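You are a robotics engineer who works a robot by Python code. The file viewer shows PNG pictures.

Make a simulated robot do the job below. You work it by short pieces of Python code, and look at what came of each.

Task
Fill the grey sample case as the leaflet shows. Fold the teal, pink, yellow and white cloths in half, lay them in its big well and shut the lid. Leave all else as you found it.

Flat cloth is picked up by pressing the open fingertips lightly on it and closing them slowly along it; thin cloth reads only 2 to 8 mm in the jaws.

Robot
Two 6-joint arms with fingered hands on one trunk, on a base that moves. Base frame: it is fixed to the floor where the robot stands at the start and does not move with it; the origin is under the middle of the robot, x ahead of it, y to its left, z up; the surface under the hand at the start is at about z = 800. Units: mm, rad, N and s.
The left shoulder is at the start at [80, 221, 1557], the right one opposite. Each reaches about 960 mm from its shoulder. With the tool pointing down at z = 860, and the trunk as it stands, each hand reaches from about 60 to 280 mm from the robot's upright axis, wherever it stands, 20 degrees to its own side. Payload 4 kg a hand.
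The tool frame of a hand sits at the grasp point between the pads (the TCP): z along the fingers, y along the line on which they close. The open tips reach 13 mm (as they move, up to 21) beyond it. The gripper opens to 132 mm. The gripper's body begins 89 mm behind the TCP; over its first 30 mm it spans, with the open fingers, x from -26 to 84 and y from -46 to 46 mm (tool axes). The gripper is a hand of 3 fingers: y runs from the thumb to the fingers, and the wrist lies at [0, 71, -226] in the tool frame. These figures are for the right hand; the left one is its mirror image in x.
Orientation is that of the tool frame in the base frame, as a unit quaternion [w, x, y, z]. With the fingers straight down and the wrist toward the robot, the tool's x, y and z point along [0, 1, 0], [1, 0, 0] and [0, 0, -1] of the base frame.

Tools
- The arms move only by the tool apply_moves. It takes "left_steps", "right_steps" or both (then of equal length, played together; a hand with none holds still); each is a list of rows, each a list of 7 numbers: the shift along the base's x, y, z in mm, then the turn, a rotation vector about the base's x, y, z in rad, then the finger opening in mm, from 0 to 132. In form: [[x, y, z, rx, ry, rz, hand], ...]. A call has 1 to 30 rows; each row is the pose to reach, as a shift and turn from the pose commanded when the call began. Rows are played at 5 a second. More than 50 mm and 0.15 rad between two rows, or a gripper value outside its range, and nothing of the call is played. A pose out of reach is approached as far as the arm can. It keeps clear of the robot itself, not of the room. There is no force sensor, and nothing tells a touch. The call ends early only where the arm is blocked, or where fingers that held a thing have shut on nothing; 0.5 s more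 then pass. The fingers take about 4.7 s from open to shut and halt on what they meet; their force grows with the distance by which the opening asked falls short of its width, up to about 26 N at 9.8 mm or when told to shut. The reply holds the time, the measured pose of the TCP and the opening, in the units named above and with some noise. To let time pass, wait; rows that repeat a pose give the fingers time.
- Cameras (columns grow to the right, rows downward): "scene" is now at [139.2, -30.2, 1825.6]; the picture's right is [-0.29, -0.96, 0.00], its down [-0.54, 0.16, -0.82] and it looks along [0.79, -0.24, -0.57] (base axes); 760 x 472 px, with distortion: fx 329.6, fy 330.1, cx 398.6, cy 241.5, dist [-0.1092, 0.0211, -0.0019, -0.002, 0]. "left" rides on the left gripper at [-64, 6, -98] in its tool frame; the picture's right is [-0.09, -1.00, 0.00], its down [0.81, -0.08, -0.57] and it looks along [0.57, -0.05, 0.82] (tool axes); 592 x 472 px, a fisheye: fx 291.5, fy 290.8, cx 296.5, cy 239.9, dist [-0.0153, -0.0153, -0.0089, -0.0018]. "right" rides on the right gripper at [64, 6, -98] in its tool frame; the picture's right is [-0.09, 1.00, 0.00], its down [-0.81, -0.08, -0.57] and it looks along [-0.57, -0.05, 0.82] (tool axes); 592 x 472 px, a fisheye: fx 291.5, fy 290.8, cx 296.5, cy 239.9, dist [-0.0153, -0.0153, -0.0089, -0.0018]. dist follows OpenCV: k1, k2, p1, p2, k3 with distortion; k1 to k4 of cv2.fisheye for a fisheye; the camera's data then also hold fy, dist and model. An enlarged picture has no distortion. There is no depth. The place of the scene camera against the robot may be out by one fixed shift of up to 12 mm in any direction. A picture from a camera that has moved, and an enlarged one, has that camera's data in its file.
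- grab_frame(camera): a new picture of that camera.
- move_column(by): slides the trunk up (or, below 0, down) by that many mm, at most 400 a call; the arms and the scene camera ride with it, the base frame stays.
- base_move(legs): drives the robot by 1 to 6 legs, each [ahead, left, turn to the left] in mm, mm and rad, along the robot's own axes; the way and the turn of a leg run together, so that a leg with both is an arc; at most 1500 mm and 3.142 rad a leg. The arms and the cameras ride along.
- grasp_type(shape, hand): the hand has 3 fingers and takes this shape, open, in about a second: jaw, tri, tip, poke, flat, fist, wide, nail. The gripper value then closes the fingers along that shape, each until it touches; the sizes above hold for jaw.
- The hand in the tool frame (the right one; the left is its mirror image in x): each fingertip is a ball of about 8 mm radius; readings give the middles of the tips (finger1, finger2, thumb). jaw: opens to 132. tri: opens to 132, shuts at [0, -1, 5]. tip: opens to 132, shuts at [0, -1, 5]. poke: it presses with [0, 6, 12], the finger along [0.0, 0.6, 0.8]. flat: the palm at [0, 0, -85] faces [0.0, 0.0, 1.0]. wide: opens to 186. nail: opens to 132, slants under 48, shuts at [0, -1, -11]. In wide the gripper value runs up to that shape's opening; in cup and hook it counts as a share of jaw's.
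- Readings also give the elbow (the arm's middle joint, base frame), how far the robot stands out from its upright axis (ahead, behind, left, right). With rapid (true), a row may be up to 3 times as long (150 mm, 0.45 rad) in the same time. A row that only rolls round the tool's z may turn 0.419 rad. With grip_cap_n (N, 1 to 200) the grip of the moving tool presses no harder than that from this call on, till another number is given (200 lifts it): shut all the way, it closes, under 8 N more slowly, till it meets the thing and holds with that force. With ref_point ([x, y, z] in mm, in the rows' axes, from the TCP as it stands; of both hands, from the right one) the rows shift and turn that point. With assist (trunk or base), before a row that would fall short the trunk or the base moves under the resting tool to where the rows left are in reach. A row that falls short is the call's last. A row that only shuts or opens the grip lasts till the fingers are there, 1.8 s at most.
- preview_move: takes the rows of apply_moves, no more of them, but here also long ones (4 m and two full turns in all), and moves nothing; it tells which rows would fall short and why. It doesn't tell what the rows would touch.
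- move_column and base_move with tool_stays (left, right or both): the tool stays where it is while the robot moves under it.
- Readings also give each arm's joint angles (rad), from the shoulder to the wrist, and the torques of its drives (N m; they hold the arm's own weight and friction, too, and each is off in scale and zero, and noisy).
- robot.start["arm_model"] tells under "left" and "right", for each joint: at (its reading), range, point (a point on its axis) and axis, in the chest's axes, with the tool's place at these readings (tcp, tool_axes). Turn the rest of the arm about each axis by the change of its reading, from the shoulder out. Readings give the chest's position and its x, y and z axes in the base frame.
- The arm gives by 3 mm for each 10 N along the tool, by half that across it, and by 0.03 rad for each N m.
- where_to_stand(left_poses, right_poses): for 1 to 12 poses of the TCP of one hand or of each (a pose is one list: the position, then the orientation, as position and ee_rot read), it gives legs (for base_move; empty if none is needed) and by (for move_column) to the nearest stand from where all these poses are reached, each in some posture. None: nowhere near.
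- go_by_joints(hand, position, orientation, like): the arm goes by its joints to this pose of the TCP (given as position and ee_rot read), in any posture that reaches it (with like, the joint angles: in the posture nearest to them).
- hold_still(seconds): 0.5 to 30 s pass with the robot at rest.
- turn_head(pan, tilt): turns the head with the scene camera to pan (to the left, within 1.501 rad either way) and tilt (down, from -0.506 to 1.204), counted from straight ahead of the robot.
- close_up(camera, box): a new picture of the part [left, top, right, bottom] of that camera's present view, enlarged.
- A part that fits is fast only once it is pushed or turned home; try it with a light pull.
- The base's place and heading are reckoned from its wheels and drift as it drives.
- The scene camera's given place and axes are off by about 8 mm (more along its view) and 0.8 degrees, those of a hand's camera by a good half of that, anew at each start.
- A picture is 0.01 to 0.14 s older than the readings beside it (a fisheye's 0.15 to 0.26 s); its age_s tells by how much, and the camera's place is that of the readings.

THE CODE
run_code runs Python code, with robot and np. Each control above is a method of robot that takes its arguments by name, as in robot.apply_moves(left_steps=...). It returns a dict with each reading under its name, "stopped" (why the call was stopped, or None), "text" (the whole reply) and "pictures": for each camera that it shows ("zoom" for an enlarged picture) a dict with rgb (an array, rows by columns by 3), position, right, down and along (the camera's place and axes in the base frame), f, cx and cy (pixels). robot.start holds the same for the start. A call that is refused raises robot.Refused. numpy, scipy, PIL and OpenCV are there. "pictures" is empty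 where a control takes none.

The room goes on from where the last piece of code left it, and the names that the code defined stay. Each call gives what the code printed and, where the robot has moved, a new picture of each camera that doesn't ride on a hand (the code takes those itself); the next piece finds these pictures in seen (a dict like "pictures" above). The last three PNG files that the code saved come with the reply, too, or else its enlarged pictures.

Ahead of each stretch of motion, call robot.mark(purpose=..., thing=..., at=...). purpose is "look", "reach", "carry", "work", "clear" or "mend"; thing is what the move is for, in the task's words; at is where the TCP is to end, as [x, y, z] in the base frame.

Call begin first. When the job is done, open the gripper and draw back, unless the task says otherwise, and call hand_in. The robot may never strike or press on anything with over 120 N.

Request:
begin()

```text
The code runs in /workdir/runs/start0.
clock: 0.0
left_position: [643.7, 225.6, 985.3]
left_ee_rot: [-0.001, 0.707, 0.707, -0.001]
left_width: 131.8
left_shape: jaw
left_fingertips: [[-12.1, 74.1, 5.9], [12.4, 74.7, 4.7], [0.1, -75.3, 3.9]]
left_joint angles: [0.007, 0.88, 0.0, 0.405, -0.005, -1.979, -0.007]
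left_joint torques: [-0.57, 32.87, 2.27, 6.55, -0.14, 0.11, -0.05]
left_elbow: [393.0, 223.0, 1347.0]
right_position: [583.9, -92.2, 942.5]
right_ee_rot: [0.0, 0.708, 0.706, -0.001]
right_width: 131.8
right_shape: jaw
right_fingertips: [[12.4, 74.1, 5.3], [-12.4, 74.4, 4.3], [0.1, -74.8, 3.2]]
right_joint angles: [-0.222, 0.661, 0.0, 0.684, 0.157, -2.025, 0.241]
right_joint torques: [0.02, 17.9, 0.43, 8.48, 0.05, -0.69, -0.51]
right_elbow: [334.0, -164.0, 1284.0]
trunk travel left (down, up): [-809.0, 31.0]
robot x, y, heading: [-2.1, 2.6, -0.001]
stands out: [770.0, 290.0, 290.0, 310.0]
chest position: [5.8, 0.6, 1556.8]
chest axes: [[1.0, 0.0, -0.0037], [0.0, 1.0, -0.0004], [0.0037, 0.0004, 1.0]]
head pan, tilt: [-0.293, 0.6]
at 0 s; pictures: scene
```

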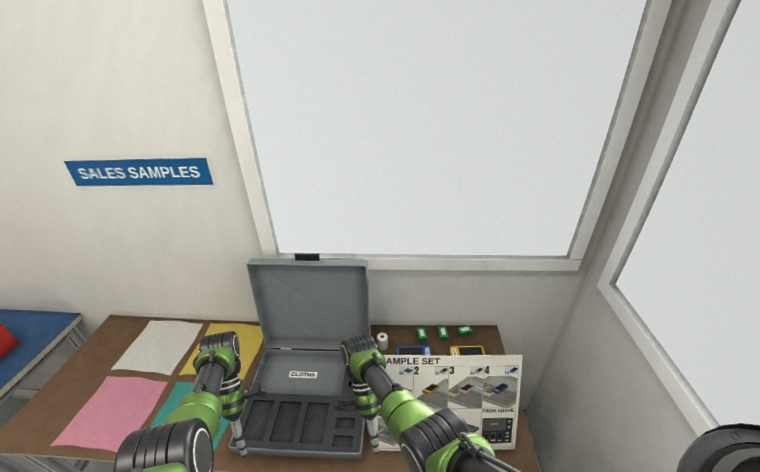

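```python
print(robot.start.keys())
print(robot.start['arm_model'])
from PIL import Image
def save(p,name):
    Image.fromarray(p['rgb']).save(name)
z=robot.close_up(camera='scene',box=[360,310,540,460]); save(z['pictures']['zoom'],'a.png')
print({k:v for k,v in z['pictures']['zoom'].items() if k!='rgb'}, z['pictures']['zoom']['rgb'].shape)
l=robot.grab_frame(camera='left'); save(l['pictures']['left'],'b.png')
r=robot.grab_frame(camera='right'); save(r['pictures']['right'],'c.png')
print({k:v for k,v in r['pictures']['right'].items() if k!='rgb'})
print({k:v for k,v in robot.start['pictures']['scene'].items() if k!='rgb'})
```

```text
dict_keys(['stopped', 'text', 'clock', 'left_position', 'left_ee_rot', 'left_width', 'left_shape', 'left_fingertips', 'left_joint angles', 'left_joint torques', 'left_elbow', 'right_position', 'right_ee_rot', 'right_width', 'right_shape', 'right_fingertips', 'right_joint angles', 'right_joint torques', 'right_elbow', 'trunk travel left (down, up)', 'robot x, y, heading', 'stands out', 'chest position', 'chest axes', 'head pan, tilt', 'pictures', 'arm_model'])
{'left': {'at': [0.00698, 0.87895, 0.0, 0.40474, -0.00506, -1.9792, -0.00716], 'range': [[-1.8675, 1.8675], [-1.15192, 2.16421], [0.0, 0.0], [0.03491, 2.56563], [-2.86234, 2.86234], [-2.00713, 2.00713], [-3.00197, 3.00197]], 'point': [[73.8, 220.2, 104.1], [74.2, 220.3, 0.5], [161.1, 220.9, -70.9], [387.9, 222.5, -208.3], [482.4, 223.2, -275.4], [705.7, 224.8, -340.4], [661.0, 224.8, -394.3]], 'axis': [[-0.0037, -0.0004, 1.0], [0.007, -1.0, -0.0003], [0.0, 0.0, 0.0], [0.007, -1.0, -0.0003], [-0.9601, -0.0068, 0.2797], [0.0055, -1.0, -0.0052], [0.6381, -0.0005, 0.77]], 'slides': [False, False, False, False, False, False, False], 'tcp': [636.3, 224.9, -566.5], 'tool_axes': [[0.0, 1.0, 0.0006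], [1.0, 0.0, 0.0062], [0.0062, 0.0006, -1.0]]}, 'right': {'at': [-0.22131, 0.66096, 0.0, 0.68347, 0.15708, -2.02371, 0.24173], 'range': [[-1.8675, 1.8675], [-1.15192, 2.16421], [0.0, 0.0], [0.03491, 2.56563], [-2.86234, 2.86234], [-2.00713, 2.00713], [-3.00197, 3.00197]], 'point': [[73.8, -221.4, 104.0], [74.2, -221.4, 0.3], [141.9, -206.2, -88.2], [329.0, -164.2, -271.4], [425.0, -142.6, -332.6], [646.3, -92.8, -383.9], [601.6, -92.8, -437.8]], 'axis': [[0.0037, 0.0004, -1.0], [0.2196, -0.9756, 0.0005], [0.0, 0.0, 0.0], [0.2196, -0.9756, 0.0005], [0.9515, 0.214, -0.2208], [0.1832, -0.9712, -0.1522], [-0.6385, 0.0002, -0.7696]], 'slides': [False, False, False, False, False, False, False], 'tcp': [576.8, -92.9, -609.9], 'tool_axes': [[0.001, 1.0, -0.0006], [1.0, -0.001, 0.0055], [0.0055, -0.0006, -1.0]]}}
{'position': array([ 139.2,  -30.2, 1825.6]), 'right': array([-0.2885, -0.9575,  0.0014]), 'down': array([-0.5445,  0.1628, -0.8228]), 'along': array([ 0.7876, -0.2381, -0.5683]), 'f': 933.1, 'cx': 220.6, 'cy': -195.1, 'age_s': 0.033} (473, 760, 3)
{'position': array([ 589.9,  -27.8, 1040.5]), 'right': array([ 0.9954, -0.0954, -0.0028]), 'down': array([-0.0763, -0.8125,  0.578 ]), 'along': array([-0.0575, -0.5751, -0.8161]), 'f': 291.5, 'cx': 296.5, 'cy': 239.9, 'fy': 290.8, 'dist': array([-0.0153, -0.0153, -0.0089, -0.0018]), 'model': 'fisheye', 'age_s': 0.239}
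{'position': array([ 139.2,  -30.2, 1825.6]), 'right': array([-0.2885, -0.9575,  0.0014]), 'down': array([-0.5445,  0.1628, -0.8228]), 'along': array([ 0.7876, -0.2381, -0.5683]), 'f': 329.6, 'cx': 398.6, 'cy': 241.5, 'fy': 330.1, 'dist': array([-0.1092,  0.0211, -0.0019, -0.002 ,  0.    ]), 'model': 'radial', 'age_s': 0.033}
at 0 s; pictures: a.png, b.png, c.png
```

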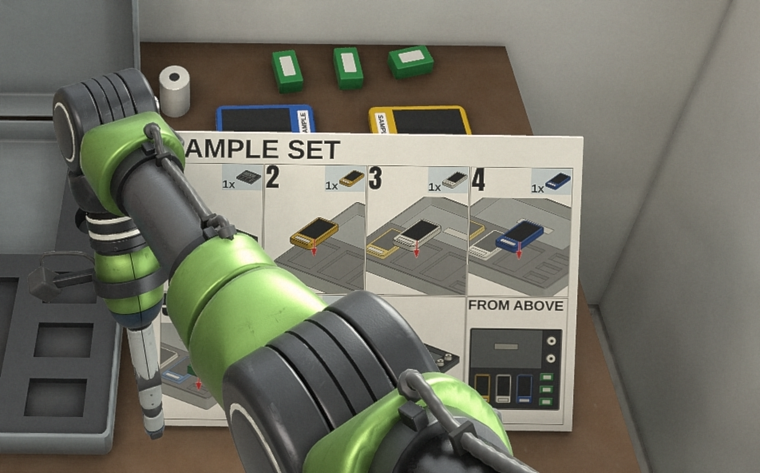

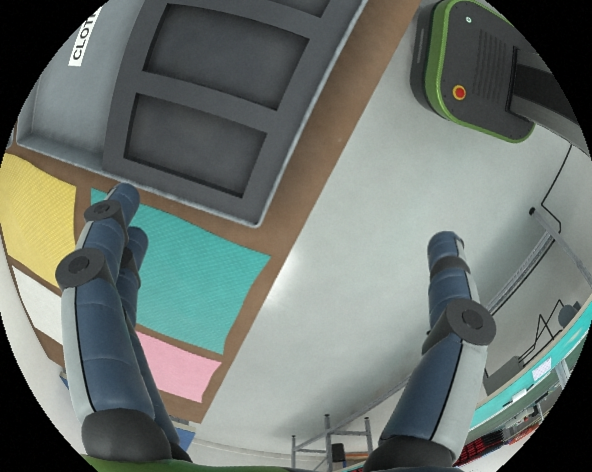

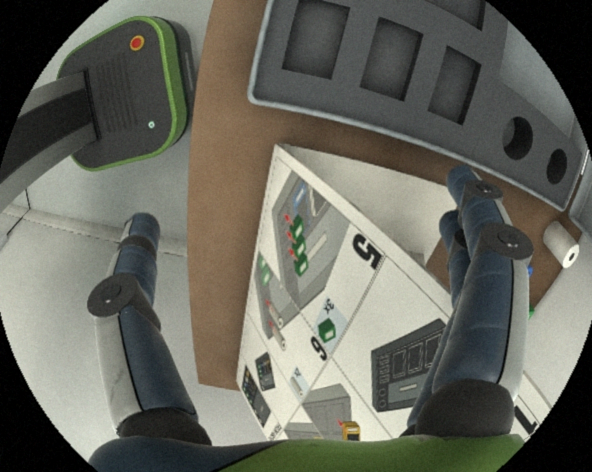

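```python
z=robot.close_up(camera='scene',box=[200,240,400,472]); save(z['pictures']['zoom'],'a.png')
z=robot.close_up(camera='scene',box=[20,300,280,472]); save(z['pictures']['zoom'],'b.png')
z=robot.close_up(camera='scene',box=[440,385,530,455]); save(z['pictures']['zoom'],'c.png')
```

```text
at 0 s; pictures: a.png, b.png, c.png
```

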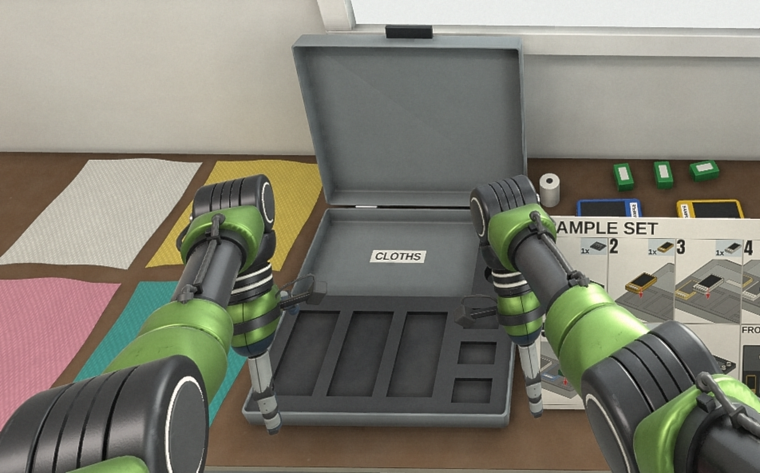

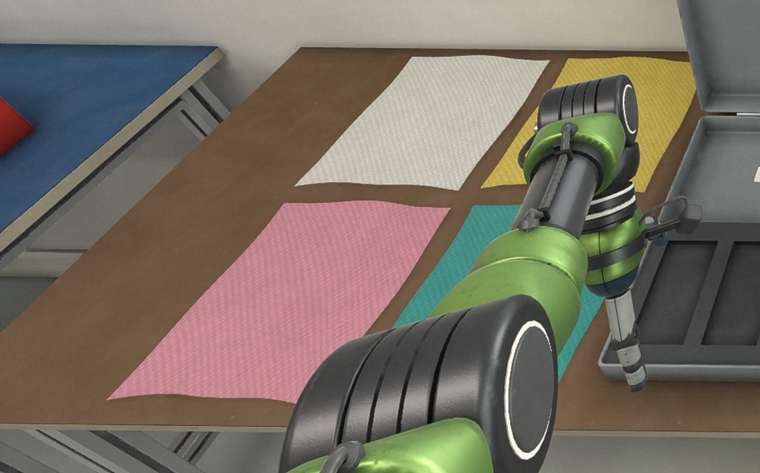

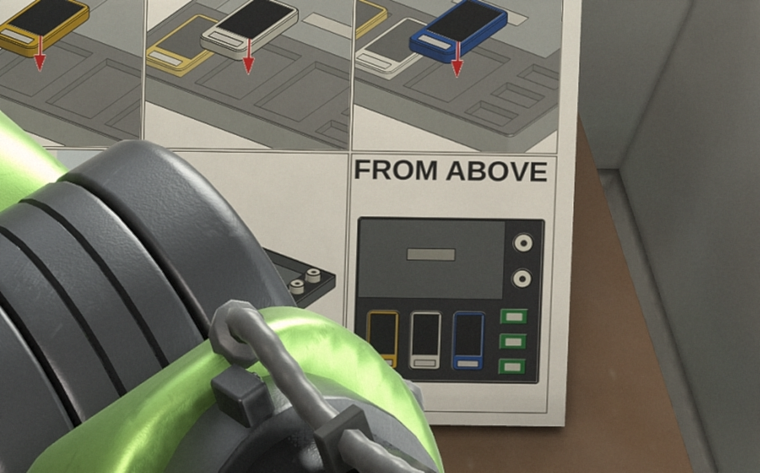

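```python
import cv2, json
from scipy.spatial.transform import Rotation as Rot
def ray(p,u,v):
    f=p['f']; fy=p.get('fy',f); K=np.array([[f,0,p['cx']],[0,fy,p['cy']],[0,0,1.]])
    if 'dist' in p and p.get('model')=='fisheye':
        xd=(u-p['cx'])/f; yd=(v-p['cy'])/fy; td=np.hypot(xd,yd); k=p['dist']; t=td
        for i in range(30):
            t2=t*t
            t-= (t*(1+k[0]*t2+k[1]*t2**2+k[2]*t2**3+k[3]*t2**4)-td)/(1+3*k[0]*t2+5*k[1]*t2**2+7*k[2]*t2**3+9*k[3]*t2**4)
        s=np.sin(t)/max(td,1e-9)
        d=np.array([xd*s,yd*s,np.cos(t)])
    elif 'dist' in p:
        n=cv2.undistortPointsIter(np.array([[[u,v]]],float),K,np.array(p['dist'],float),None,None,(3,100,1e-9))[0,0]
        d=np.array([n[0],n[1],1.])
    else:
        d=np.array([(u-p['cx'])/f,(v-p['cy'])/fy,1.])
    w=d[0]*np.array(p['right'])+d[1]*np.array(p['down'])+d[2]*np.array(p['along'])
    return np.array(p['position'],float), w/np.linalg.norm(w)
def hit(p,u,v,z=800.):
    o,d=ray(p,u,v); return o+d*(z-o[2])/d[2]
def proj(p,X):
    X=np.atleast_2d(np.array(X,float))-np.array(p['position'])
    c=np.stack([X@p['right'],X@p['down'],X@p['along']],1)
    f=p['f']; fy=p.get('fy',f)
    if p.get('model')=='fisheye':
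        r=np.hypot(c[:,0],c[:,1]); t=np.arctan2(r,c[:,2]); k=p['dist']; t2=t*t
        td=t*(1+k[0]*t2+k[1]*t2**2+k[2]*t2**3+k[3]*t2**4); s=td/np.maximum(r,1e-9)
        x=c[:,0]*s;y=c[:,1]*s
    else:
        x=c[:,0]/c[:,2]; y=c[:,1]/c[:,2]
        if 'dist' in p:
            k1,k2,p1,p2,k3=p['dist']; r2=x*x+y*y; s=1+k1*r2+k2*r2**2+k3*r2**3
            x,y=x*s+2*p1*x*y+p2*(r2+2*x*x), y*s+p1*(r2+2*y*y)+2*p2*x*y
    return np.stack([x*f+p['cx'],y*fy+p['cy']],1)
def tri(obs):
    A=np.zeros((3,3));b=np.zeros(3);rs=[ray(*o) for o in obs]
    for o,d in rs:
        M=np.eye(3)-np.outer(d,d);A+=M;b+=M@o
    X=np.linalg.solve(A,b)
    return X,[float(np.linalg.norm((np.eye(3)-np.outer(d,d))@(X-o))) for o,d in rs]
def ortho(p,x0,x1,y0,y1,z,s=1.5,grid=50):
    # top view: up=+x, left=+y
    H=int((x1-x0)*s);W=int((y1-y0)*s)
    xs=x1-(np.arange(H)+.5)/s; ys=y1-(np.arange(W)+.5)/s
    Y,X=np.meshgrid(ys,xs); P=np.stack([X.ravel(),Y.ravel(),np.full(X.size,z)],1)
    uv=proj(p,P).astype(np.float32)
    dd=(P-p['position'])@p['along']; uv[dd<1]=-100
    im=cv2.remap(p['rgb'],uv[:,0].reshape(H,W),uv[:,1].reshape(H,W),cv2.INTER_CUBIC)
    im=np.ascontiguousarray(im)
    if grid:
        ov=im.copy()
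        for x in range(int(np.ceil(x0/grid)*grid),int(x1)+1,grid):
            v=int((x1-x)*s); cv2.line(ov,(0,v),(W,v),(0,255,255),1); cv2.putText(im,str(x),(2,v-2),0,0.4,(255,0,0),1);cv2.putText(ov,str(x),(2,v-2),0,0.4,(255,0,0),1)
        for y in range(int(np.ceil(y0/grid)*grid),int(y1)+1,grid):
            u=int((y1-y)*s); cv2.line(ov,(u,0),(u,H),(0,255,255),1); cv2.putText(im,str(y),(u+2,12),0,0.4,(255,0,0),1);cv2.putText(ov,str(y),(u+2,12),0,0.4,(255,0,0),1)
        im=cv2.addWeighted(ov,0.3,im,0.7,0)
    return im
def savei(im,name): Image.fromarray(im).save(name)
S0=robot.start['pictures']['scene']; L0=l['pictures']['left']; R0=r['pictures']['right']
savei(ortho(S0,450,1250,-650,1000,800,s=0.8,grid=100),'a.png')
savei(ortho(R0,450,1050,-450,250,800,s=1.2),'b.png')
savei(ortho(L0,450,1150,0,800,800,s=1.2),'c.png')
```

```text
at 0 s; pictures: a.png, b.png, c.png
```

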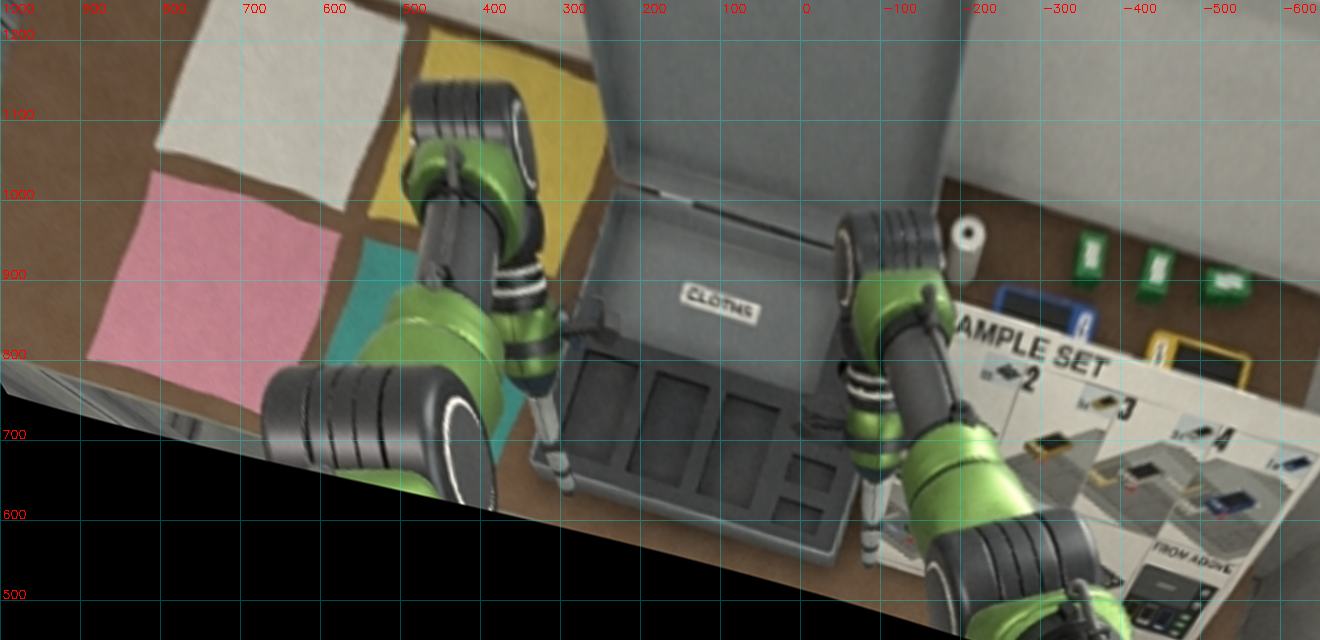

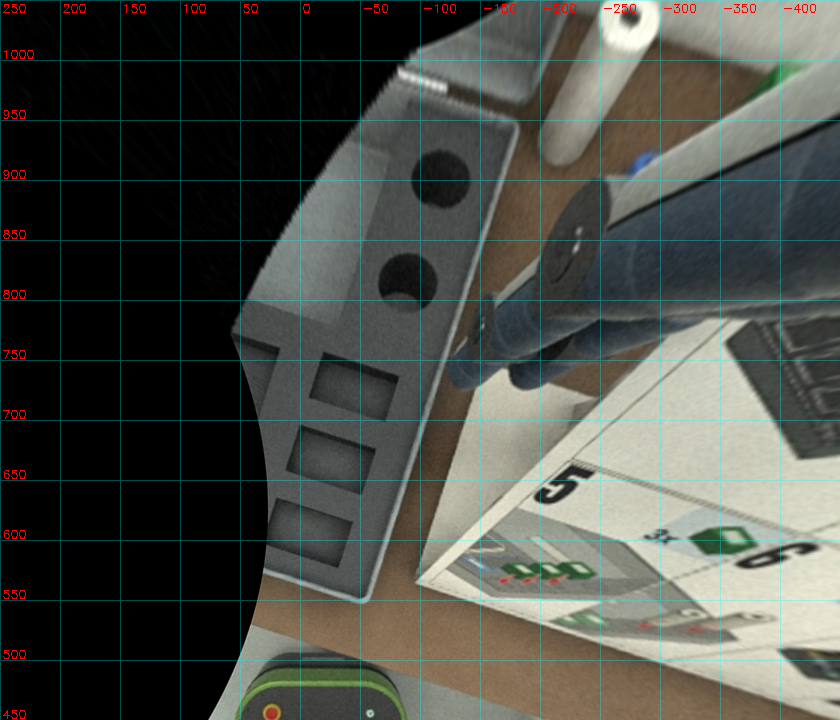

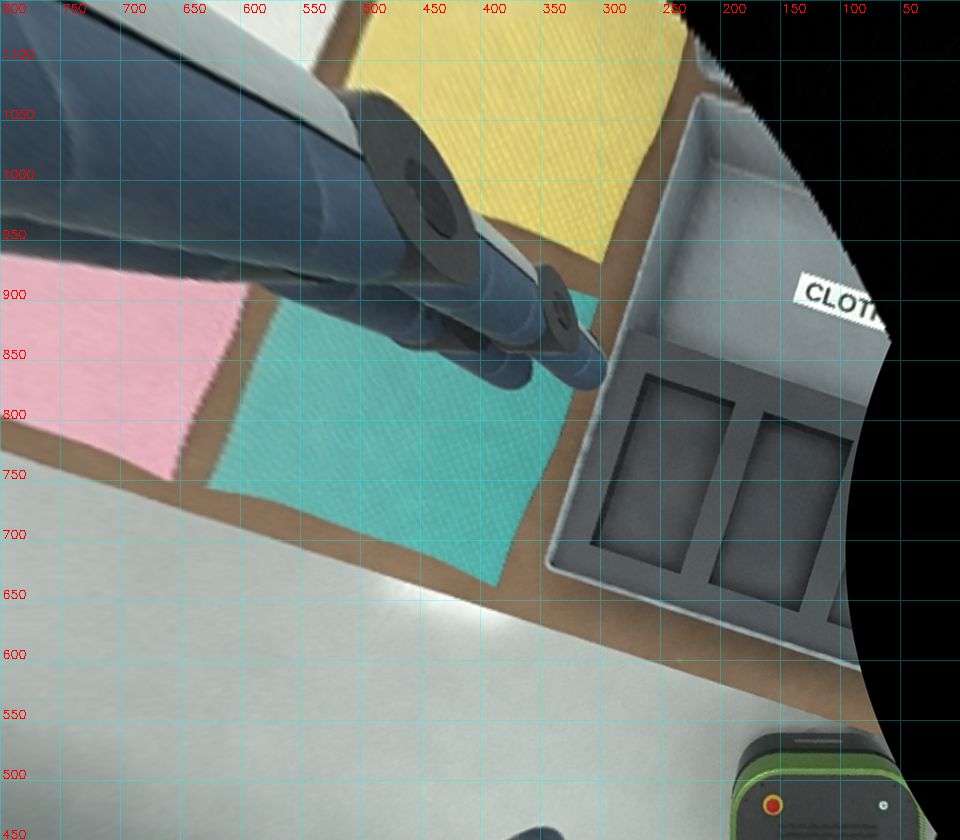

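```python
robot.mark(purpose='look',thing='sample case and leaflet',at=[584,-92,942])
r=robot.turn_head(pan=-0.293,tilt=0.98)
print(r['text'])
S1=r['pictures']['scene']
print({k:v for k,v in S1.items() if k!='rgb'})
```

```text
clock: 1.2
left_position: [644.2, 225.9, 985.0]
left_ee_rot: [-0.001, 0.707, 0.707, -0.001]
left_width: 131.8
left_shape: jaw
left_fingertips: [[-12.1, 74.1, 5.9], [12.4, 74.7, 4.7], [0.1, -75.3, 3.9]]
left_joint angles: [0.007, 0.892, 0.0, 0.375, -0.005, -1.965, -0.007]
left_joint torques: [0.12, 33.29, 2.57, 7.6, -0.27, -0.01, -0.03]
left_elbow: [396.0, 223.0, 1351.0]
right_position: [583.7, -92.2, 942.5]
right_ee_rot: [-0.001, 0.708, 0.706, -0.002]
right_width: 131.8
right_shape: jaw
right_fingertips: [[12.4, 74.1, 5.3], [-12.4, 74.4, 4.3], [0.1, -74.8, 3.2]]
right_joint angles: [-0.222, 0.661, 0.0, 0.681, 0.157, -2.025, 0.243]
right_joint torques: [-0.15, 18.55, 0.74, 7.9, 0.09, -0.74, -0.48]
right_elbow: [334.0, -164.0, 1285.0]
trunk travel left (down, up): [-809.0, 31.0]
robot x, y, heading: [-2.1, 2.6, -0.001]
stands out: [770.0, 290.0, 290.0, 310.0]
chest position: [5.9, 0.6, 1556.8]
chest axes: [[1.0, 0.0, -0.0038], [0.0, 1.0, -0.0004], [0.0038, 0.0004, 1.0]]
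head pan, tilt: [-0.293, 0.981]
Traceback (most recent call last):
  File "code4", line 4, in <module>
    S1=r['pictures']['scene']
       ~~~~~~~~~~~~~^^^^^^^^^
KeyError: 'scene'
at 1 s; pictures: scene
```

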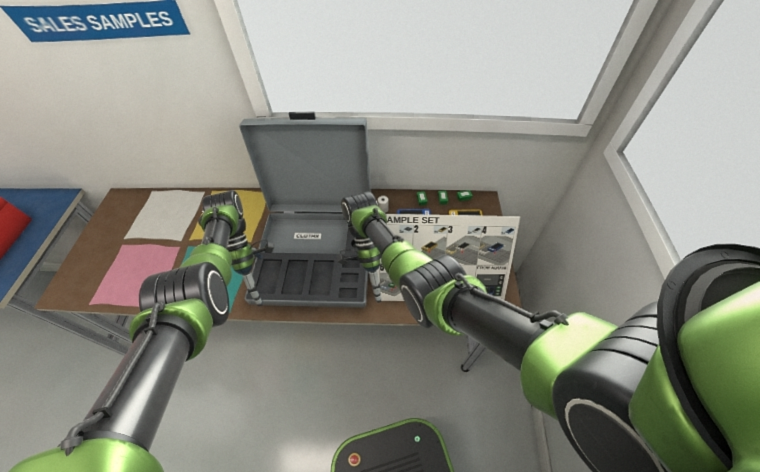

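```python
S1=seen['scene']
print({k:v for k,v in S1.items() if k!='rgb'})
def zoom(cam,box,name=None):
    z=robot.close_up(camera=cam,box=[int(b) for b in box])['pictures']['zoom']
    if name: save(z,name)
    return z
def grab(cam,name=None):
    z=robot.grab_frame(camera=cam)['pictures'][cam]
    if name: save(z,name)
    return z
Z1=zoom('scene',[360,180,540,330],'a.png')
Z2=zoom('scene',[220,180,400,330],'b.png')
savei(cv2.resize(R0['rgb'],None,fx=2,fy=2,interpolation=cv2.INTER_CUBIC),'c.png')
```

```text
{'position': array([ 116.6,  -23.4, 1789.1]), 'right': array([-0.2885, -0.9575,  0.0014]), 'down': array([-0.7975,  0.2395, -0.5537]), 'along': array([ 0.5298, -0.1609, -0.8327]), 'f': 329.6, 'cx': 398.6, 'cy': 241.5, 'fy': 330.1, 'dist': array([-0.1092,  0.0211, -0.0019, -0.002 ,  0.    ]), 'model': 'radial', 'age_s': 0.054}
at 1 s; pictures: a.png, b.png, c.png
```

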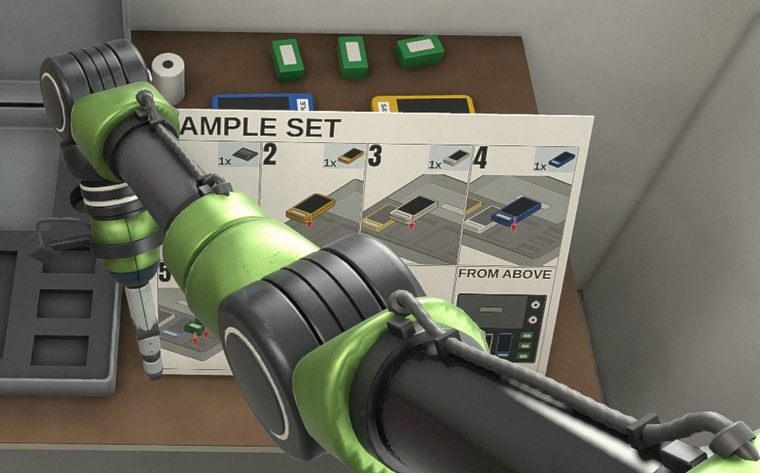

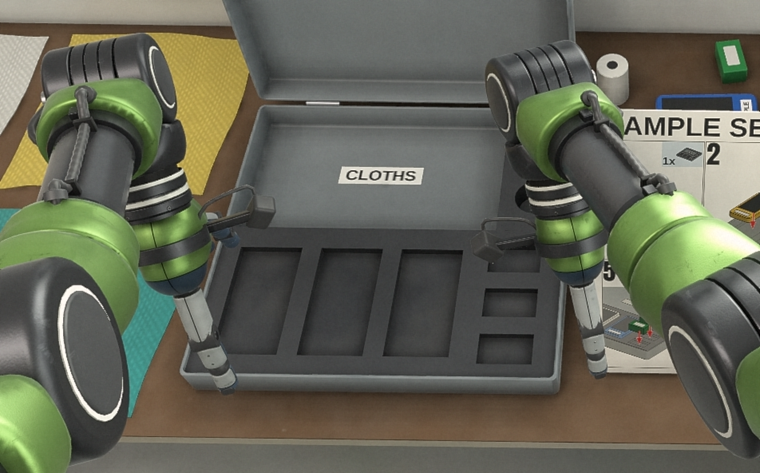

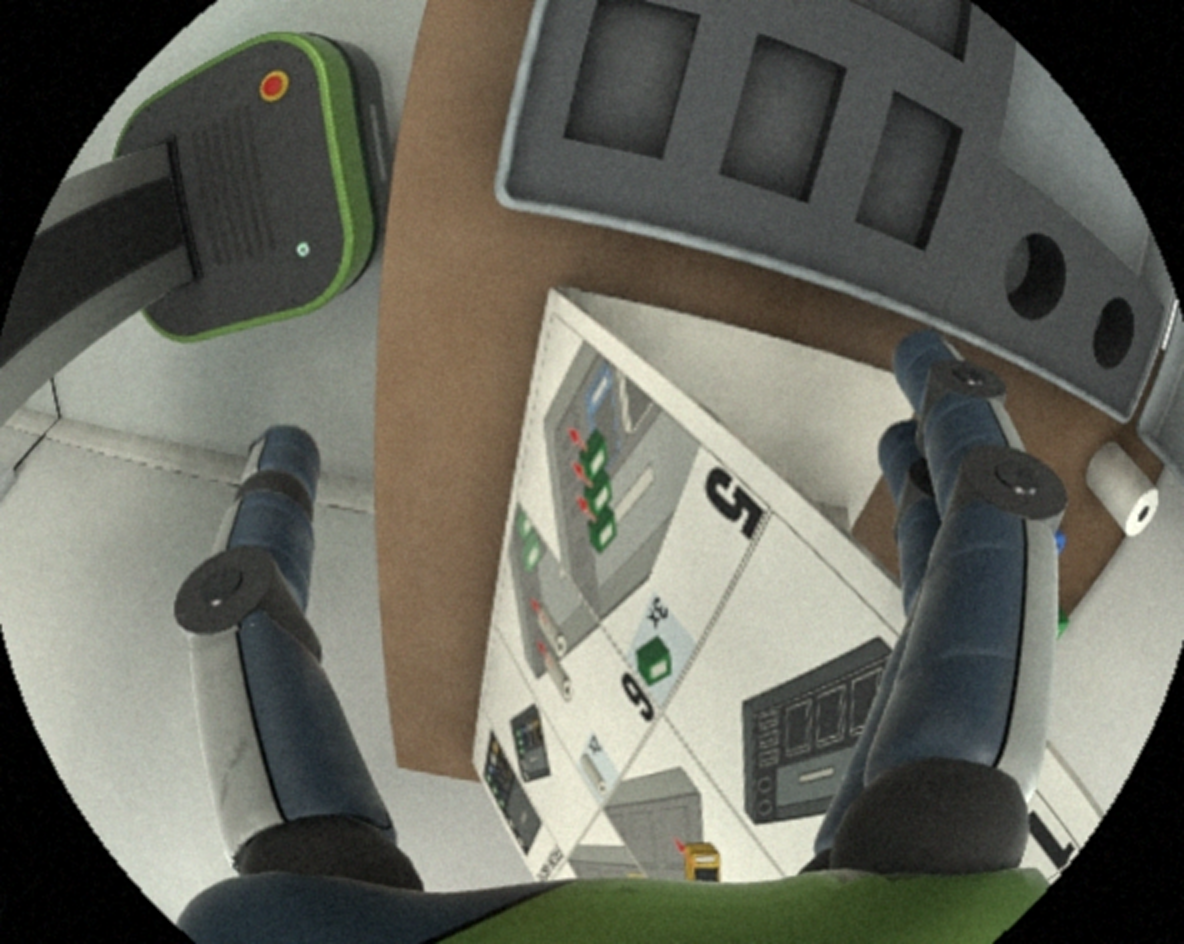

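```python
np.set_printoptions(precision=1,suppress=True,linewidth=160)
h=lambda a,b:((a+.5)/2-.5,(b+.5)/2-.5)
pts={'pocket1 FR':[(R0,*h(565,137)),(Z2,532,364)],
'pocket1 BR':[(R0,*h(662,158)),(Z2,534,335)],
'pocket2 FR':[(R0,*h(721,174)),(Z2,536,317)],
'pocket2 BR':[(R0,*h(807,202)),(Z2,538,289)],
'roll top':[(R0,*h(1142,513)),(Z1,168,63)],
'teal FR':[(L0,270,256),(Z2,131,415)],
'yellow FR':[(L0,76,186),(Z2,203,194)],
'dev1 BL':[(L0,138,92),(Z2,241,248)],
'dev1 BR':[(L0,265,133),(Z2,279,355)],
'dev2 FL':[(L0,278,110),(Z2,297,355)],
'dev2 BL':[(L0,143,70),(Z2,320,249)],
'leaf BR':[(R0,*h(474,770)),(Z1,549,376)],
}
for k,v in pts.items():
    X,e=tri(v); print(k,X,np.round(e,1))
print(hit(R0,*h(553,290),800), hit(R0,*h(398,767),800), hit(R0,*h(474,770),800), hit(R0,*h(850,540),800))
print(ray(Z1,594,115), ray(Z1,180,110))
```

```text
pocket1 FR [577.2 -26.5 795.1] [5.3 5.3]
pocket1 BR [615.3 -37.7 786.2] [7. 7.]
pocket2 FR [640.2 -45.5 780.6] [7.9 7.9]
pocket2 BR [672.8 -55.9 790.6] [10.1 10.1]
roll top [ 892.6 -198.1  875.2] [1.6 1.6]
teal FR [659.8 405.8 767.9] [5.6 5.6]
yellow FR [856.  274.3 865. ] [11.2 11.2]
dev1 BL [ 618.1  168.9 1103.9] [20.2 20.2]
dev1 BR [675.6 240.6 776.5] [1. 1.]
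dev2 FL [662.3 214.9 791.2] [4.3 4.3]
dev2 BL [778.8 169.1 825.3] [12.5 12.5]
leaf BR [ 430.6 -486.5  808.1] [10.6 10.6]
[565.3 -97.  800. ] [ 350.8 -520.7  800. ] [ 430.1 -517.7  800. ] [ 719.7 -254.6  800. ]
(array([ 116.6,  -23.4, 1789.1]), array([ 0.5, -0.5, -0.7])) (array([ 116.6,  -23.4, 1789.1]), array([ 0.6, -0.1, -0.8]))
at 1 s; pictures: none, as the robot has not moved
```

```python
AM=robot.start['arm_model']
JI=[0,1,3,4,5,6]
def fk(side,q,full=False):
    m=AM[side]; R=np.eye(3); t=np.zeros(3); pts=[];axs=[]
    for i in range(7):
        a=np.array(m['axis'][i],float); p=np.array(m['point'][i],float)
        pts.append(R@p+t)
        if np.linalg.norm(a)<0.5: axs.append(a); continue
        a=a/np.linalg.norm(a); axs.append(R@a)
        Ri=Rot.from_rotvec(a*(q[i]-m['at'][i])).as_matrix()
        t=R@(p-Ri@p)+t; R=R@Ri
    T=np.array(m['tool_axes'],float).T; U,_,V=np.linalg.svd(T); T=U@V
    if full: return R@np.array(m['tcp'])+t,R@T,np.array(pts),np.array(axs)
    return R@np.array(m['tcp'])+t,R@T
def ik(side,p,R,q0,it=60,lim=True):
    q=np.array(q0,float); rg=np.array(AM[side]['range'])
    for k in range(it):
        pp,RR,pts,axs=fk(side,q,True)
        e=np.r_[(p-pp)/300,Rot.from_matrix(R@RR.T).as_rotvec()]
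        if np.linalg.norm(e)<1e-4: break
        J=np.array([np.r_[np.cross(axs[i],pp-pts[i])/300,axs[i]] for i in JI]).T
        dq=J.T@np.linalg.solve(J@J.T+1e-4*np.eye(6),e)
        dq*=min(1,0.4/np.abs(dq).max())
        q[JI]+=dq
        if lim: q=np.clip(q,rg[:,0],rg[:,1])
    return q,np.linalg.norm(e)
def Rq(q): return Rot.from_quat([q[1],q[2],q[3],q[0]]).as_matrix()
def qR(R):
    x,y,z,w=Rot.from_matrix(R).as_quat(); return [float(w),float(x),float(y),float(z)]
Rz=lambda a:Rot.from_rotvec([0,0,a]).as_matrix()
RD=np.array([[0,1,0],[1,0,0],[0,0,-1.]]).T
st=r
for s in ['left','right']:
    p,R=fk(s,st[s+'_joint angles']); C=np.array(st['chest axes']).T
    print(C@p+st['chest position'],st[s+'_position'])
    p,R,pts,axs=fk(s,st[s+'_joint angles'],True); print(pts)
# reach maps for tool down, various yaw, in chest frame (right arm)
def margin(side,q):
    rg=np.array(AM[side]['range']); return min(min(q[i]-rg[i,0],rg[i,1]-q[i]) for i in JI)
def best(side,p,R,seeds=None):
    out=[]
    for j5 in (0,1.2,-1.2,2.4,-2.4):
      for j6 in (-1.2,1.2):
        for j7 in (0,2,-2):
            q,e=ik(side,p,R,[0,0.5,0,1.0,j5,j6,j7],it=40)
            if e<1e-3 and not any(np.abs(q-o).max()<0.05 for o in out): out.append(q)
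    return sorted(out,key=lambda q:-margin(side,q))
import time
t=time.time()
np.set_printoptions(precision=2,suppress=True,linewidth=160)
for yaw in [0,45,90,135,180,-135,-90,-45]:
    o=best('right',np.array([600,-150,-450.]),Rz(np.radians(yaw))@RD)
    print(yaw,[(q,round(margin('right',q),2)) for q in o])
print(time.time()-t)
```

```text
[639.9 225.3 986.8] [644.2, 225.9, 985.0]
[[  73.8  220.2  104.1]
 [  74.2  220.3    0.5]
 [ 162.   220.9  -69.8]
 [ 390.6  222.5 -204.2]
 [ 484.   223.2 -272.9]
 [ 706.1  224.8 -341.6]
 [ 661.3  224.8 -395.4]]
[579.2 -92.6 944.2] [583.7, -92.2, 942.5]
[[  73.8 -221.4  104. ]
 [  74.2 -221.4    0.3]
 [ 141.9 -206.2  -88.2]
 [ 329.  -164.  -271.4]
 [ 424.8 -142.4 -332.8]
 [ 646.   -92.5 -384.7]
 [ 601.1  -92.6 -438.4]]
0 []
45 []
90 []
135 [(array([-0.25,  0.35,  0.  ,  1.66, -0.59, -1.61, -2.25]), np.float64(0.4)), (array([-0.25,  0.35,  0.  ,  1.66,  2.56,  1.61,  0.89]), np.float64(0.31))]
180 [(array([-0.16,  0.28,  0.  ,  1.77, -0.1 , -1.36, -3.  ]), np.float64(0.0))]
-135 [(array([-0.04,  0.31,  0.  ,  1.72,  0.45, -1.49,  2.49]), np.float64(0.51)), (array([-0.04,  0.31,  0.  ,  1.72, -2.69,  1.49, -0.65]), np.float64(0.17))]
-90 [(array([-0.  ,  0.44,  0.  ,  1.52,  0.74, -1.87,  1.83]), np.float64(0.14)), (array([-0.  ,  0.44,  0.  ,  1.52, -2.4 ,  1.87, -1.31]), np.float64(0.14))]
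-45 []
7.4657981395721436
at 1 s; pictures: none, as the robot has not moved
```

```python
np.set_printoptions(precision=1,suppress=True,linewidth=160)
# table front edge
a=hit(S1,38,309);b=hit(Z1,300,445);c=hit(Z2,150,437);d=hit(Z2,700,444)
print(a,b,c,d, np.degrees(np.arctan2(a[0]-b[0],a[1]-b[1])))
TH=-np.arctan2(a[0]-b[0],a[1]-b[1])
T=lambda X:Rz(-TH)@np.array(X,float)
Ti=lambda X:Rz(TH)@np.array(X,float)
def hitv(p,u,v,vv,ax=1):
    o,d=ray(p,u,v);o=T(o);d=T(d);return o+d*(vv-o[ax])/d[ax]
print('table',T(a),T(b),T(hit(S1,110,188)),T(hit(Z1,521,36)),T(hit(Z1,607,447)))
print('table R0',T(hit(R0,*h(398,767))),T(hit(R0,*h(378,400))),T(hit(R0,*h(426,10))))
bl=T(hit(R0,*h(553,290)));br=T(hit(R0,*h(474,770)));br2=T(hit(Z1,548,377))
print('leaf',bl,br,br2,T(hit(R0,*h(850,540))),T(hit(R0,*h(890,370))))
print('leaf top',hitv(Z1,594,115,br2[1]))
print('left edge pts',hitv(R0,*h(780,495),bl[1]),hitv(R0,*h(1100,815),bl[1]))
print('leg',T(hit(S1,465,369,0)),T(hit(S1,128,353,0)))
print('case',T(hit(Z2,182,375,840)),T(hit(Z2,560,381,840)),T(hit(Z2,260,106,840)),T(hit(Z2,184,390,800)),T(hit(Z2,558,393,800)))
vl=T(hit(Z2,260,106,840))[1]
print('lid',hitv(S1,240,124,vl),hitv(S1,246,118,vl),hitv(Z2,257,92,vl))
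print('cam',T(S1['position']))
for n,(u,v) in dict(g1=(287,54),g2=(353,51),g3=(420,46),roll=(168,63),blue=(262,100),yel=(422,102)).items(): print(n,T(hit(Z1,u,v,825 if n!='roll' else 870)))
print('base',hit(R0,*h(178,143),250),hit(R0,*h(201,278),250),hit(R0,*h(360,180),250),hit(S1,380,428,250))
```

```text
[ 833.1 1080.7  800. ] [ 428.5 -207.8  800. ] [608.4 369.2 800. ] [ 440.  -165.2  800. ] 17.434972444752322
table [ 471.  1280.7  800. ] [471.  -69.8 800. ] [1040.1 1293.9  800. ] [1027.4 -379.   800. ] [ 472.7 -379.2  800. ]
table R0 [ 490.7 -391.7  800. ] [493.5   8.4 800. ] [493.8 192.9 800. ]
leaf [568.4  76.8 800. ] [ 565.4 -365.   800. ] [ 547.7 -332.6  800. ] [762.9 -27.2 800. ] [734.4  79.  800. ]
leaf top [ 700.6 -332.6 1049.5]
left edge pts [634.4  76.8 926.9] [ 701.    76.8 1029. ]
leg [ 503.6 -337.1    0. ] [ 524.1 1550.8    0. ]
case [520.6 500.  840. ] [518.9 116.6 840. ] [867.9 501.6 840. ] [520.9 513.8 800. ] [522.3 122.1 800. ]
lid [ 942.3  501.6 1182. ] [ 989.9  501.6 1169. ] [876.  501.6 856.6]
cam [ 118.3   12.6 1789.1]
g1 [970.1 -69.  825. ]
g2 [ 976.2 -152.6  825. ]
g3 [ 985.7 -238.2  825. ]
roll [914.3  77.4 870. ]
blue [895.5 -36.4 825. ]
yel [ 894.8 -231.5  825. ]
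base [-50.3 120.1 250. ] [ -60.9 -124.3  250. ] [262.4 -48.8 250. ] [220.   23.5 250. ]
at 1 s; pictures: none, as the robot has not moved
```

```python
from scipy.spatial.transform import Slerp
ST=dict(r)   # last readings
def upd(res):
    global ST
    for k,v in res.items():
        if k not in('pictures',): ST[k]=v
    return res
def chest(): return np.array(ST['chest position'],float),np.array(ST['chest axes'],float).T
TOFF=np.zeros(3)  # table origin in base frame
T=lambda X:(np.array(X,float)-TOFF)@Rz(TH)
Ti=lambda X:np.array(X,float)@Rz(TH).T+TOFF
def RT(psi,tilt=0,roll=0):
    # table-frame yaw psi(deg); tilt: about tool x (deg, + = fingers toward tool +y); roll: about tool y (+ = fingers toward tool +x)
    return Rz(TH+np.radians(psi))@RD@Rot.from_euler('YX',[np.radians(roll),-np.radians(tilt)]).as_matrix()
def box(lo,hi): 
    lo=np.array(lo,float);hi=np.array(hi,float);return ((lo+hi)/2,np.eye(3),(hi-lo)/2)
def slab(a,b,v0,v1,th):
    a=np.array(a,float);b=np.array(b,float);d=b-a;L=np.linalg.norm(d);d/=L
    R=np.array([[d[0],0,d[1]],[0,1,0],[-d[1],0,d[0]]]).T
    return (np.array([(a[0]+b[0])/2,(v0+v1)/2,(a[1]+b[1])/2]),R,np.array([L/2,(v1-v0)/2,th/2]))
ENV={'table':box([490,-392,760],[1050,1300,800]),'leaf':slab([565,800],[725,1070],-365,80,10),
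     'wall':box([1050,-900,0],[1200,2000,2500]),'lid':slab([900,855],[985,1185],115,515,56),'case':box([535,115,800],[890,515,845]),
     'rwall':box([-500,-900,0],[1200,-520,2500])}
def sdf(b,P):
    q=np.abs((P-b[0])@b[1])-b[2]
    return np.linalg.norm(np.maximum(q,0),axis=1)+np.minimum(q.max(1),0)
def spheres(side,q,ch,w=60):
    cp,C=ch; p,R,pts,axs=fk(side,q,True); S=[];N=[]
    def seg(a,b,r0,r1,n,name):
        for t in np.linspace(0,1,n): S.append(np.r_[a+(b-a)*t,r0+(r1-r0)*t]);N.append(name)
    seg(pts[1],pts[3],70,55,7,'upper');seg(pts[3],pts[3],76,76,1,'elbow');seg(pts[3],pts[5],55,42,10,'fore')
    seg(pts[5],pts[5],64,64,1,'wrist'); m=1 if side=='right' else -1
    tp=lambda v:p+R@np.array(v,float)
    seg(pts[5],tp([0,0,-140]),48,48,4,'flange');seg(tp([0,0,-140]),tp([0,0,-112]),46,46,2,'palm')
    seg(tp([68*m,6,-104]),tp([68*m,6,-104]),26,26,1,'cam')
    for x,s in((12,1),(-12,1),(0,-1)):
        tip=np.array([x,s*(w/2+8),5]);b=np.array([x,s*30,-85]);k=(tip+b)/2+np.array([0,s*14,0])
        seg(tp(b),tp(k),15,14,3,'finger');seg(tp(k),tp(tip),14,8,4,'tip')
    S=np.array(S);S[:,:3]=S[:,:3]@C.T+cp
    return S,N
def clear(side,q,ch,w=60,skip=()):
    S,N=spheres(side,q,ch,w);P=T(S[:,:3]);out=[]
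    for k,b in ENV.items():
        d=sdf(b,P)-S[:,3]
        for i,n in enumerate(N):
            if (k,n) in skip or k in skip: d[i]=999
        i=d.argmin();out.append((int(d[i]),k,N[i]))
    return sorted(out)
def ikw(side,p,R,q0,ch=None):
    cp,C=ch or chest(); return ik(side,C.T@(np.array(p)-cp),C.T@R,q0)
def fkw(side,q,ch=None):
    cp,C=ch or chest(); p,R=fk(side,q); return C@p+cp,C@R
def stand(u,v,phi,z): # chest pose for table-frame stand
    return Ti([u,v,z]),Rz(TH+np.radians(phi))
print(T(hit(S1,537,440,0)),T(hit(S1,522,330,0)))
np.set_printoptions(precision=2,suppress=True,linewidth=160)
SK=[('table','tip'),('case','tip')]
for stn in [(350,150,17.4,1557),(380,120,17.4,1557),(380,80,17.4,1530)]:
  ch=stand(*stn);print(stn)
  for n,P,R in [('yel',(905,-240,812),RT(0)),('yelP',(615,445,835),RT(90)),('blue',(905,-40,812),RT(0)),('blueP',(615,255,835),RT(-90)),
     ('wh',(810,-140,812),RT(0)),('g1',(985,-70,818),RT(90,0,-20)),('g1',(985,-70,818),RT(-90,0,20)),('g3',(995,-245,818),RT(180)),('gP',(570,165,835),RT(0,0,0)),('roll',(925,77,860),RT(-90))]:
    cp,C=ch;o=best('right',C.T@(Ti(P)-cp),C.T@R); o=[q for q in o if q[5]<0]
    print(n,[(q,round(float(margin('right',q)),2),clear('right',q,ch,70,SK)[:2]) for q in o[:1]])
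```

```text
[ 153.2 -666.7    0. ] [ 715.2 -682.2    0. ]
(350, 150, 17.4, 1557)
yel []
yelP []
blue [(array([ 0.31,  0.51,  0.  ,  0.5 , -0.  , -1.72, -0.  ]), 0.29, [(10, 'wall', 'wrist'), (38, 'table', 'finger')])]
blueP [(array([-0.75, -0.27,  0.  ,  1.58,  0.49, -0.74,  2.36]), 0.65, [(16, 'case', 'finger'), (61, 'table', 'finger')])]
wh [(array([ 0.56,  0.16,  0.  ,  1.04, -0.17, -1.89, -0.25]), 0.12, [(-3, 'leaf', 'fore'), (38, 'table', 'finger')])]
g1 [(array([ 0.21,  0.23,  0.  ,  0.92, -0.85, -1.08, -0.96]), 0.89, [(7, 'leaf', 'fore'), (37, 'table', 'finger')])]
g1 [(array([ 0.54,  0.27,  0.  ,  0.87,  0.84, -1.17,  0.85]), 0.84, [(10, 'wall', 'cam'), (12, 'leaf', 'fore')])]
g3 [(array([ 0.75,  0.45,  0.  ,  0.63,  0.59, -0.51,  2.26]), 0.59, [(-9, 'wall', 'finger'), (44, 'table', 'finger')])]
gP [(array([-0.63, -0.28,  0.  ,  1.58,  0.55, -1.74,  0.9 ]), 0.26, [(16, 'case', 'finger'), (41, 'leaf', 'wrist')])]
roll [(array([ 0.2 ,  0.21,  0.  ,  1.14,  0.72, -1.33,  1.5 ]), 0.67, [(-26, 'lid', 'finger'), (30, 'leaf', 'fore')])]
(380, 120, 17.4, 1557)
yel [(array([ 0.66,  0.52,  0.  ,  0.49, -0.23, -1.68, -0.3 ]), 0.33, [(10, 'wall', 'wrist'), (38, 'table', 'finger')])]
yelP []
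blue [(array([ 0.24,  0.36,  0.  ,  0.76,  0.04, -1.82,  0.06]), 0.19, [(10, 'wall', 'wrist'), (38, 'table', 'finger')])]
blueP [(array([-0.9 , -0.24,  0.  ,  1.55,  0.37, -0.68,  2.56]), 0.44, [(16, 'case', 'finger'), (61, 'table', 'finger')])]
wh [(array([ 0.5 ,  0.06,  0.  ,  1.18, -0.14, -1.92, -0.2 ]), 0.08, [(-8, 'leaf', 'fore'), (38, 'table', 'finger')])]
g1 [(array([ 0.13,  0.15,  0.  ,  1.04, -0.84, -1.16, -0.93]), 0.85, [(2, 'leaf', 'fore'), (37, 'table', 'finger')])]
g1 [(array([ 0.49,  0.15,  0.  ,  1.04,  0.83, -1.16,  0.92]), 0.85, [(3, 'leaf', 'fore'), (10, 'wall', 'cam')])]
g3 [(array([ 0.71,  0.28,  0.  ,  0.9 ,  0.48, -0.58,  2.41]), 0.6, [(-9, 'wall', 'finger'), (29, 'leaf', 'fore')])]
gP [(array([-0.79, -0.25,  0.  ,  1.56,  0.61, -1.66,  1.04]), 0.34, [(16, 'case', 'finger'), (41, 'leaf', 'wrist')])]
roll [(array([ 0.12,  0.13,  0.  ,  1.24,  0.71, -1.3 ,  1.58]), 0.71, [(-26, 'lid', 'finger'), (26, 'leaf', 'fore')])]
(380, 80, 17.4, 1530)
yel [(array([ 0.58,  0.37,  0.  ,  0.84, -0.19, -1.88, -0.27]), 0.13, [(10, 'wall', 'wrist'), (38, 'leaf', 'fore')])]
yelP []
blue [(array([ 0.16,  0.31,  0.  ,  0.92,  0.1 , -1.93,  0.15]), 0.08, [(10, 'wall', 'wrist'), (30, 'leaf', 'fore')])]
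blueP [(array([-0.95, -0.16,  0.  ,  1.57,  0.3 , -0.76,  2.67]), 0.33, [(16, 'case', 'finger'), (61, 'table', 'finger')])]
wh []
g1 [(array([ 0.03,  0.13,  0.  ,  1.14, -0.8 , -1.29, -0.93]), 0.72, [(-12, 'leaf', 'fore'), (37, 'table', 'finger')])]
g1 [(array([ 0.39,  0.09,  0.  ,  1.2 ,  0.8 , -1.16,  1.07]), 0.85, [(-17, 'leaf', 'fore'), (10, 'wall', 'cam')])]
g3 [(array([ 0.63,  0.19,  0.  ,  1.11,  0.34, -0.66,  2.62]), 0.38, [(-9, 'wall', 'finger'), (3, 'leaf', 'fore')])]
gP [(array([-0.85, -0.18,  0.  ,  1.59,  0.64, -1.7 ,  1.14]), 0.3, [(16, 'case', 'finger'), (41, 'leaf', 'wrist')])]
roll [(array([ 0.03,  0.13,  0.  ,  1.31,  0.7 , -1.3 ,  1.71]), 0.7, [(-26, 'lid', 'finger'), (12, 'leaf', 'fore')])]
at 1 s; pictures: none, as the robot has not moved
```

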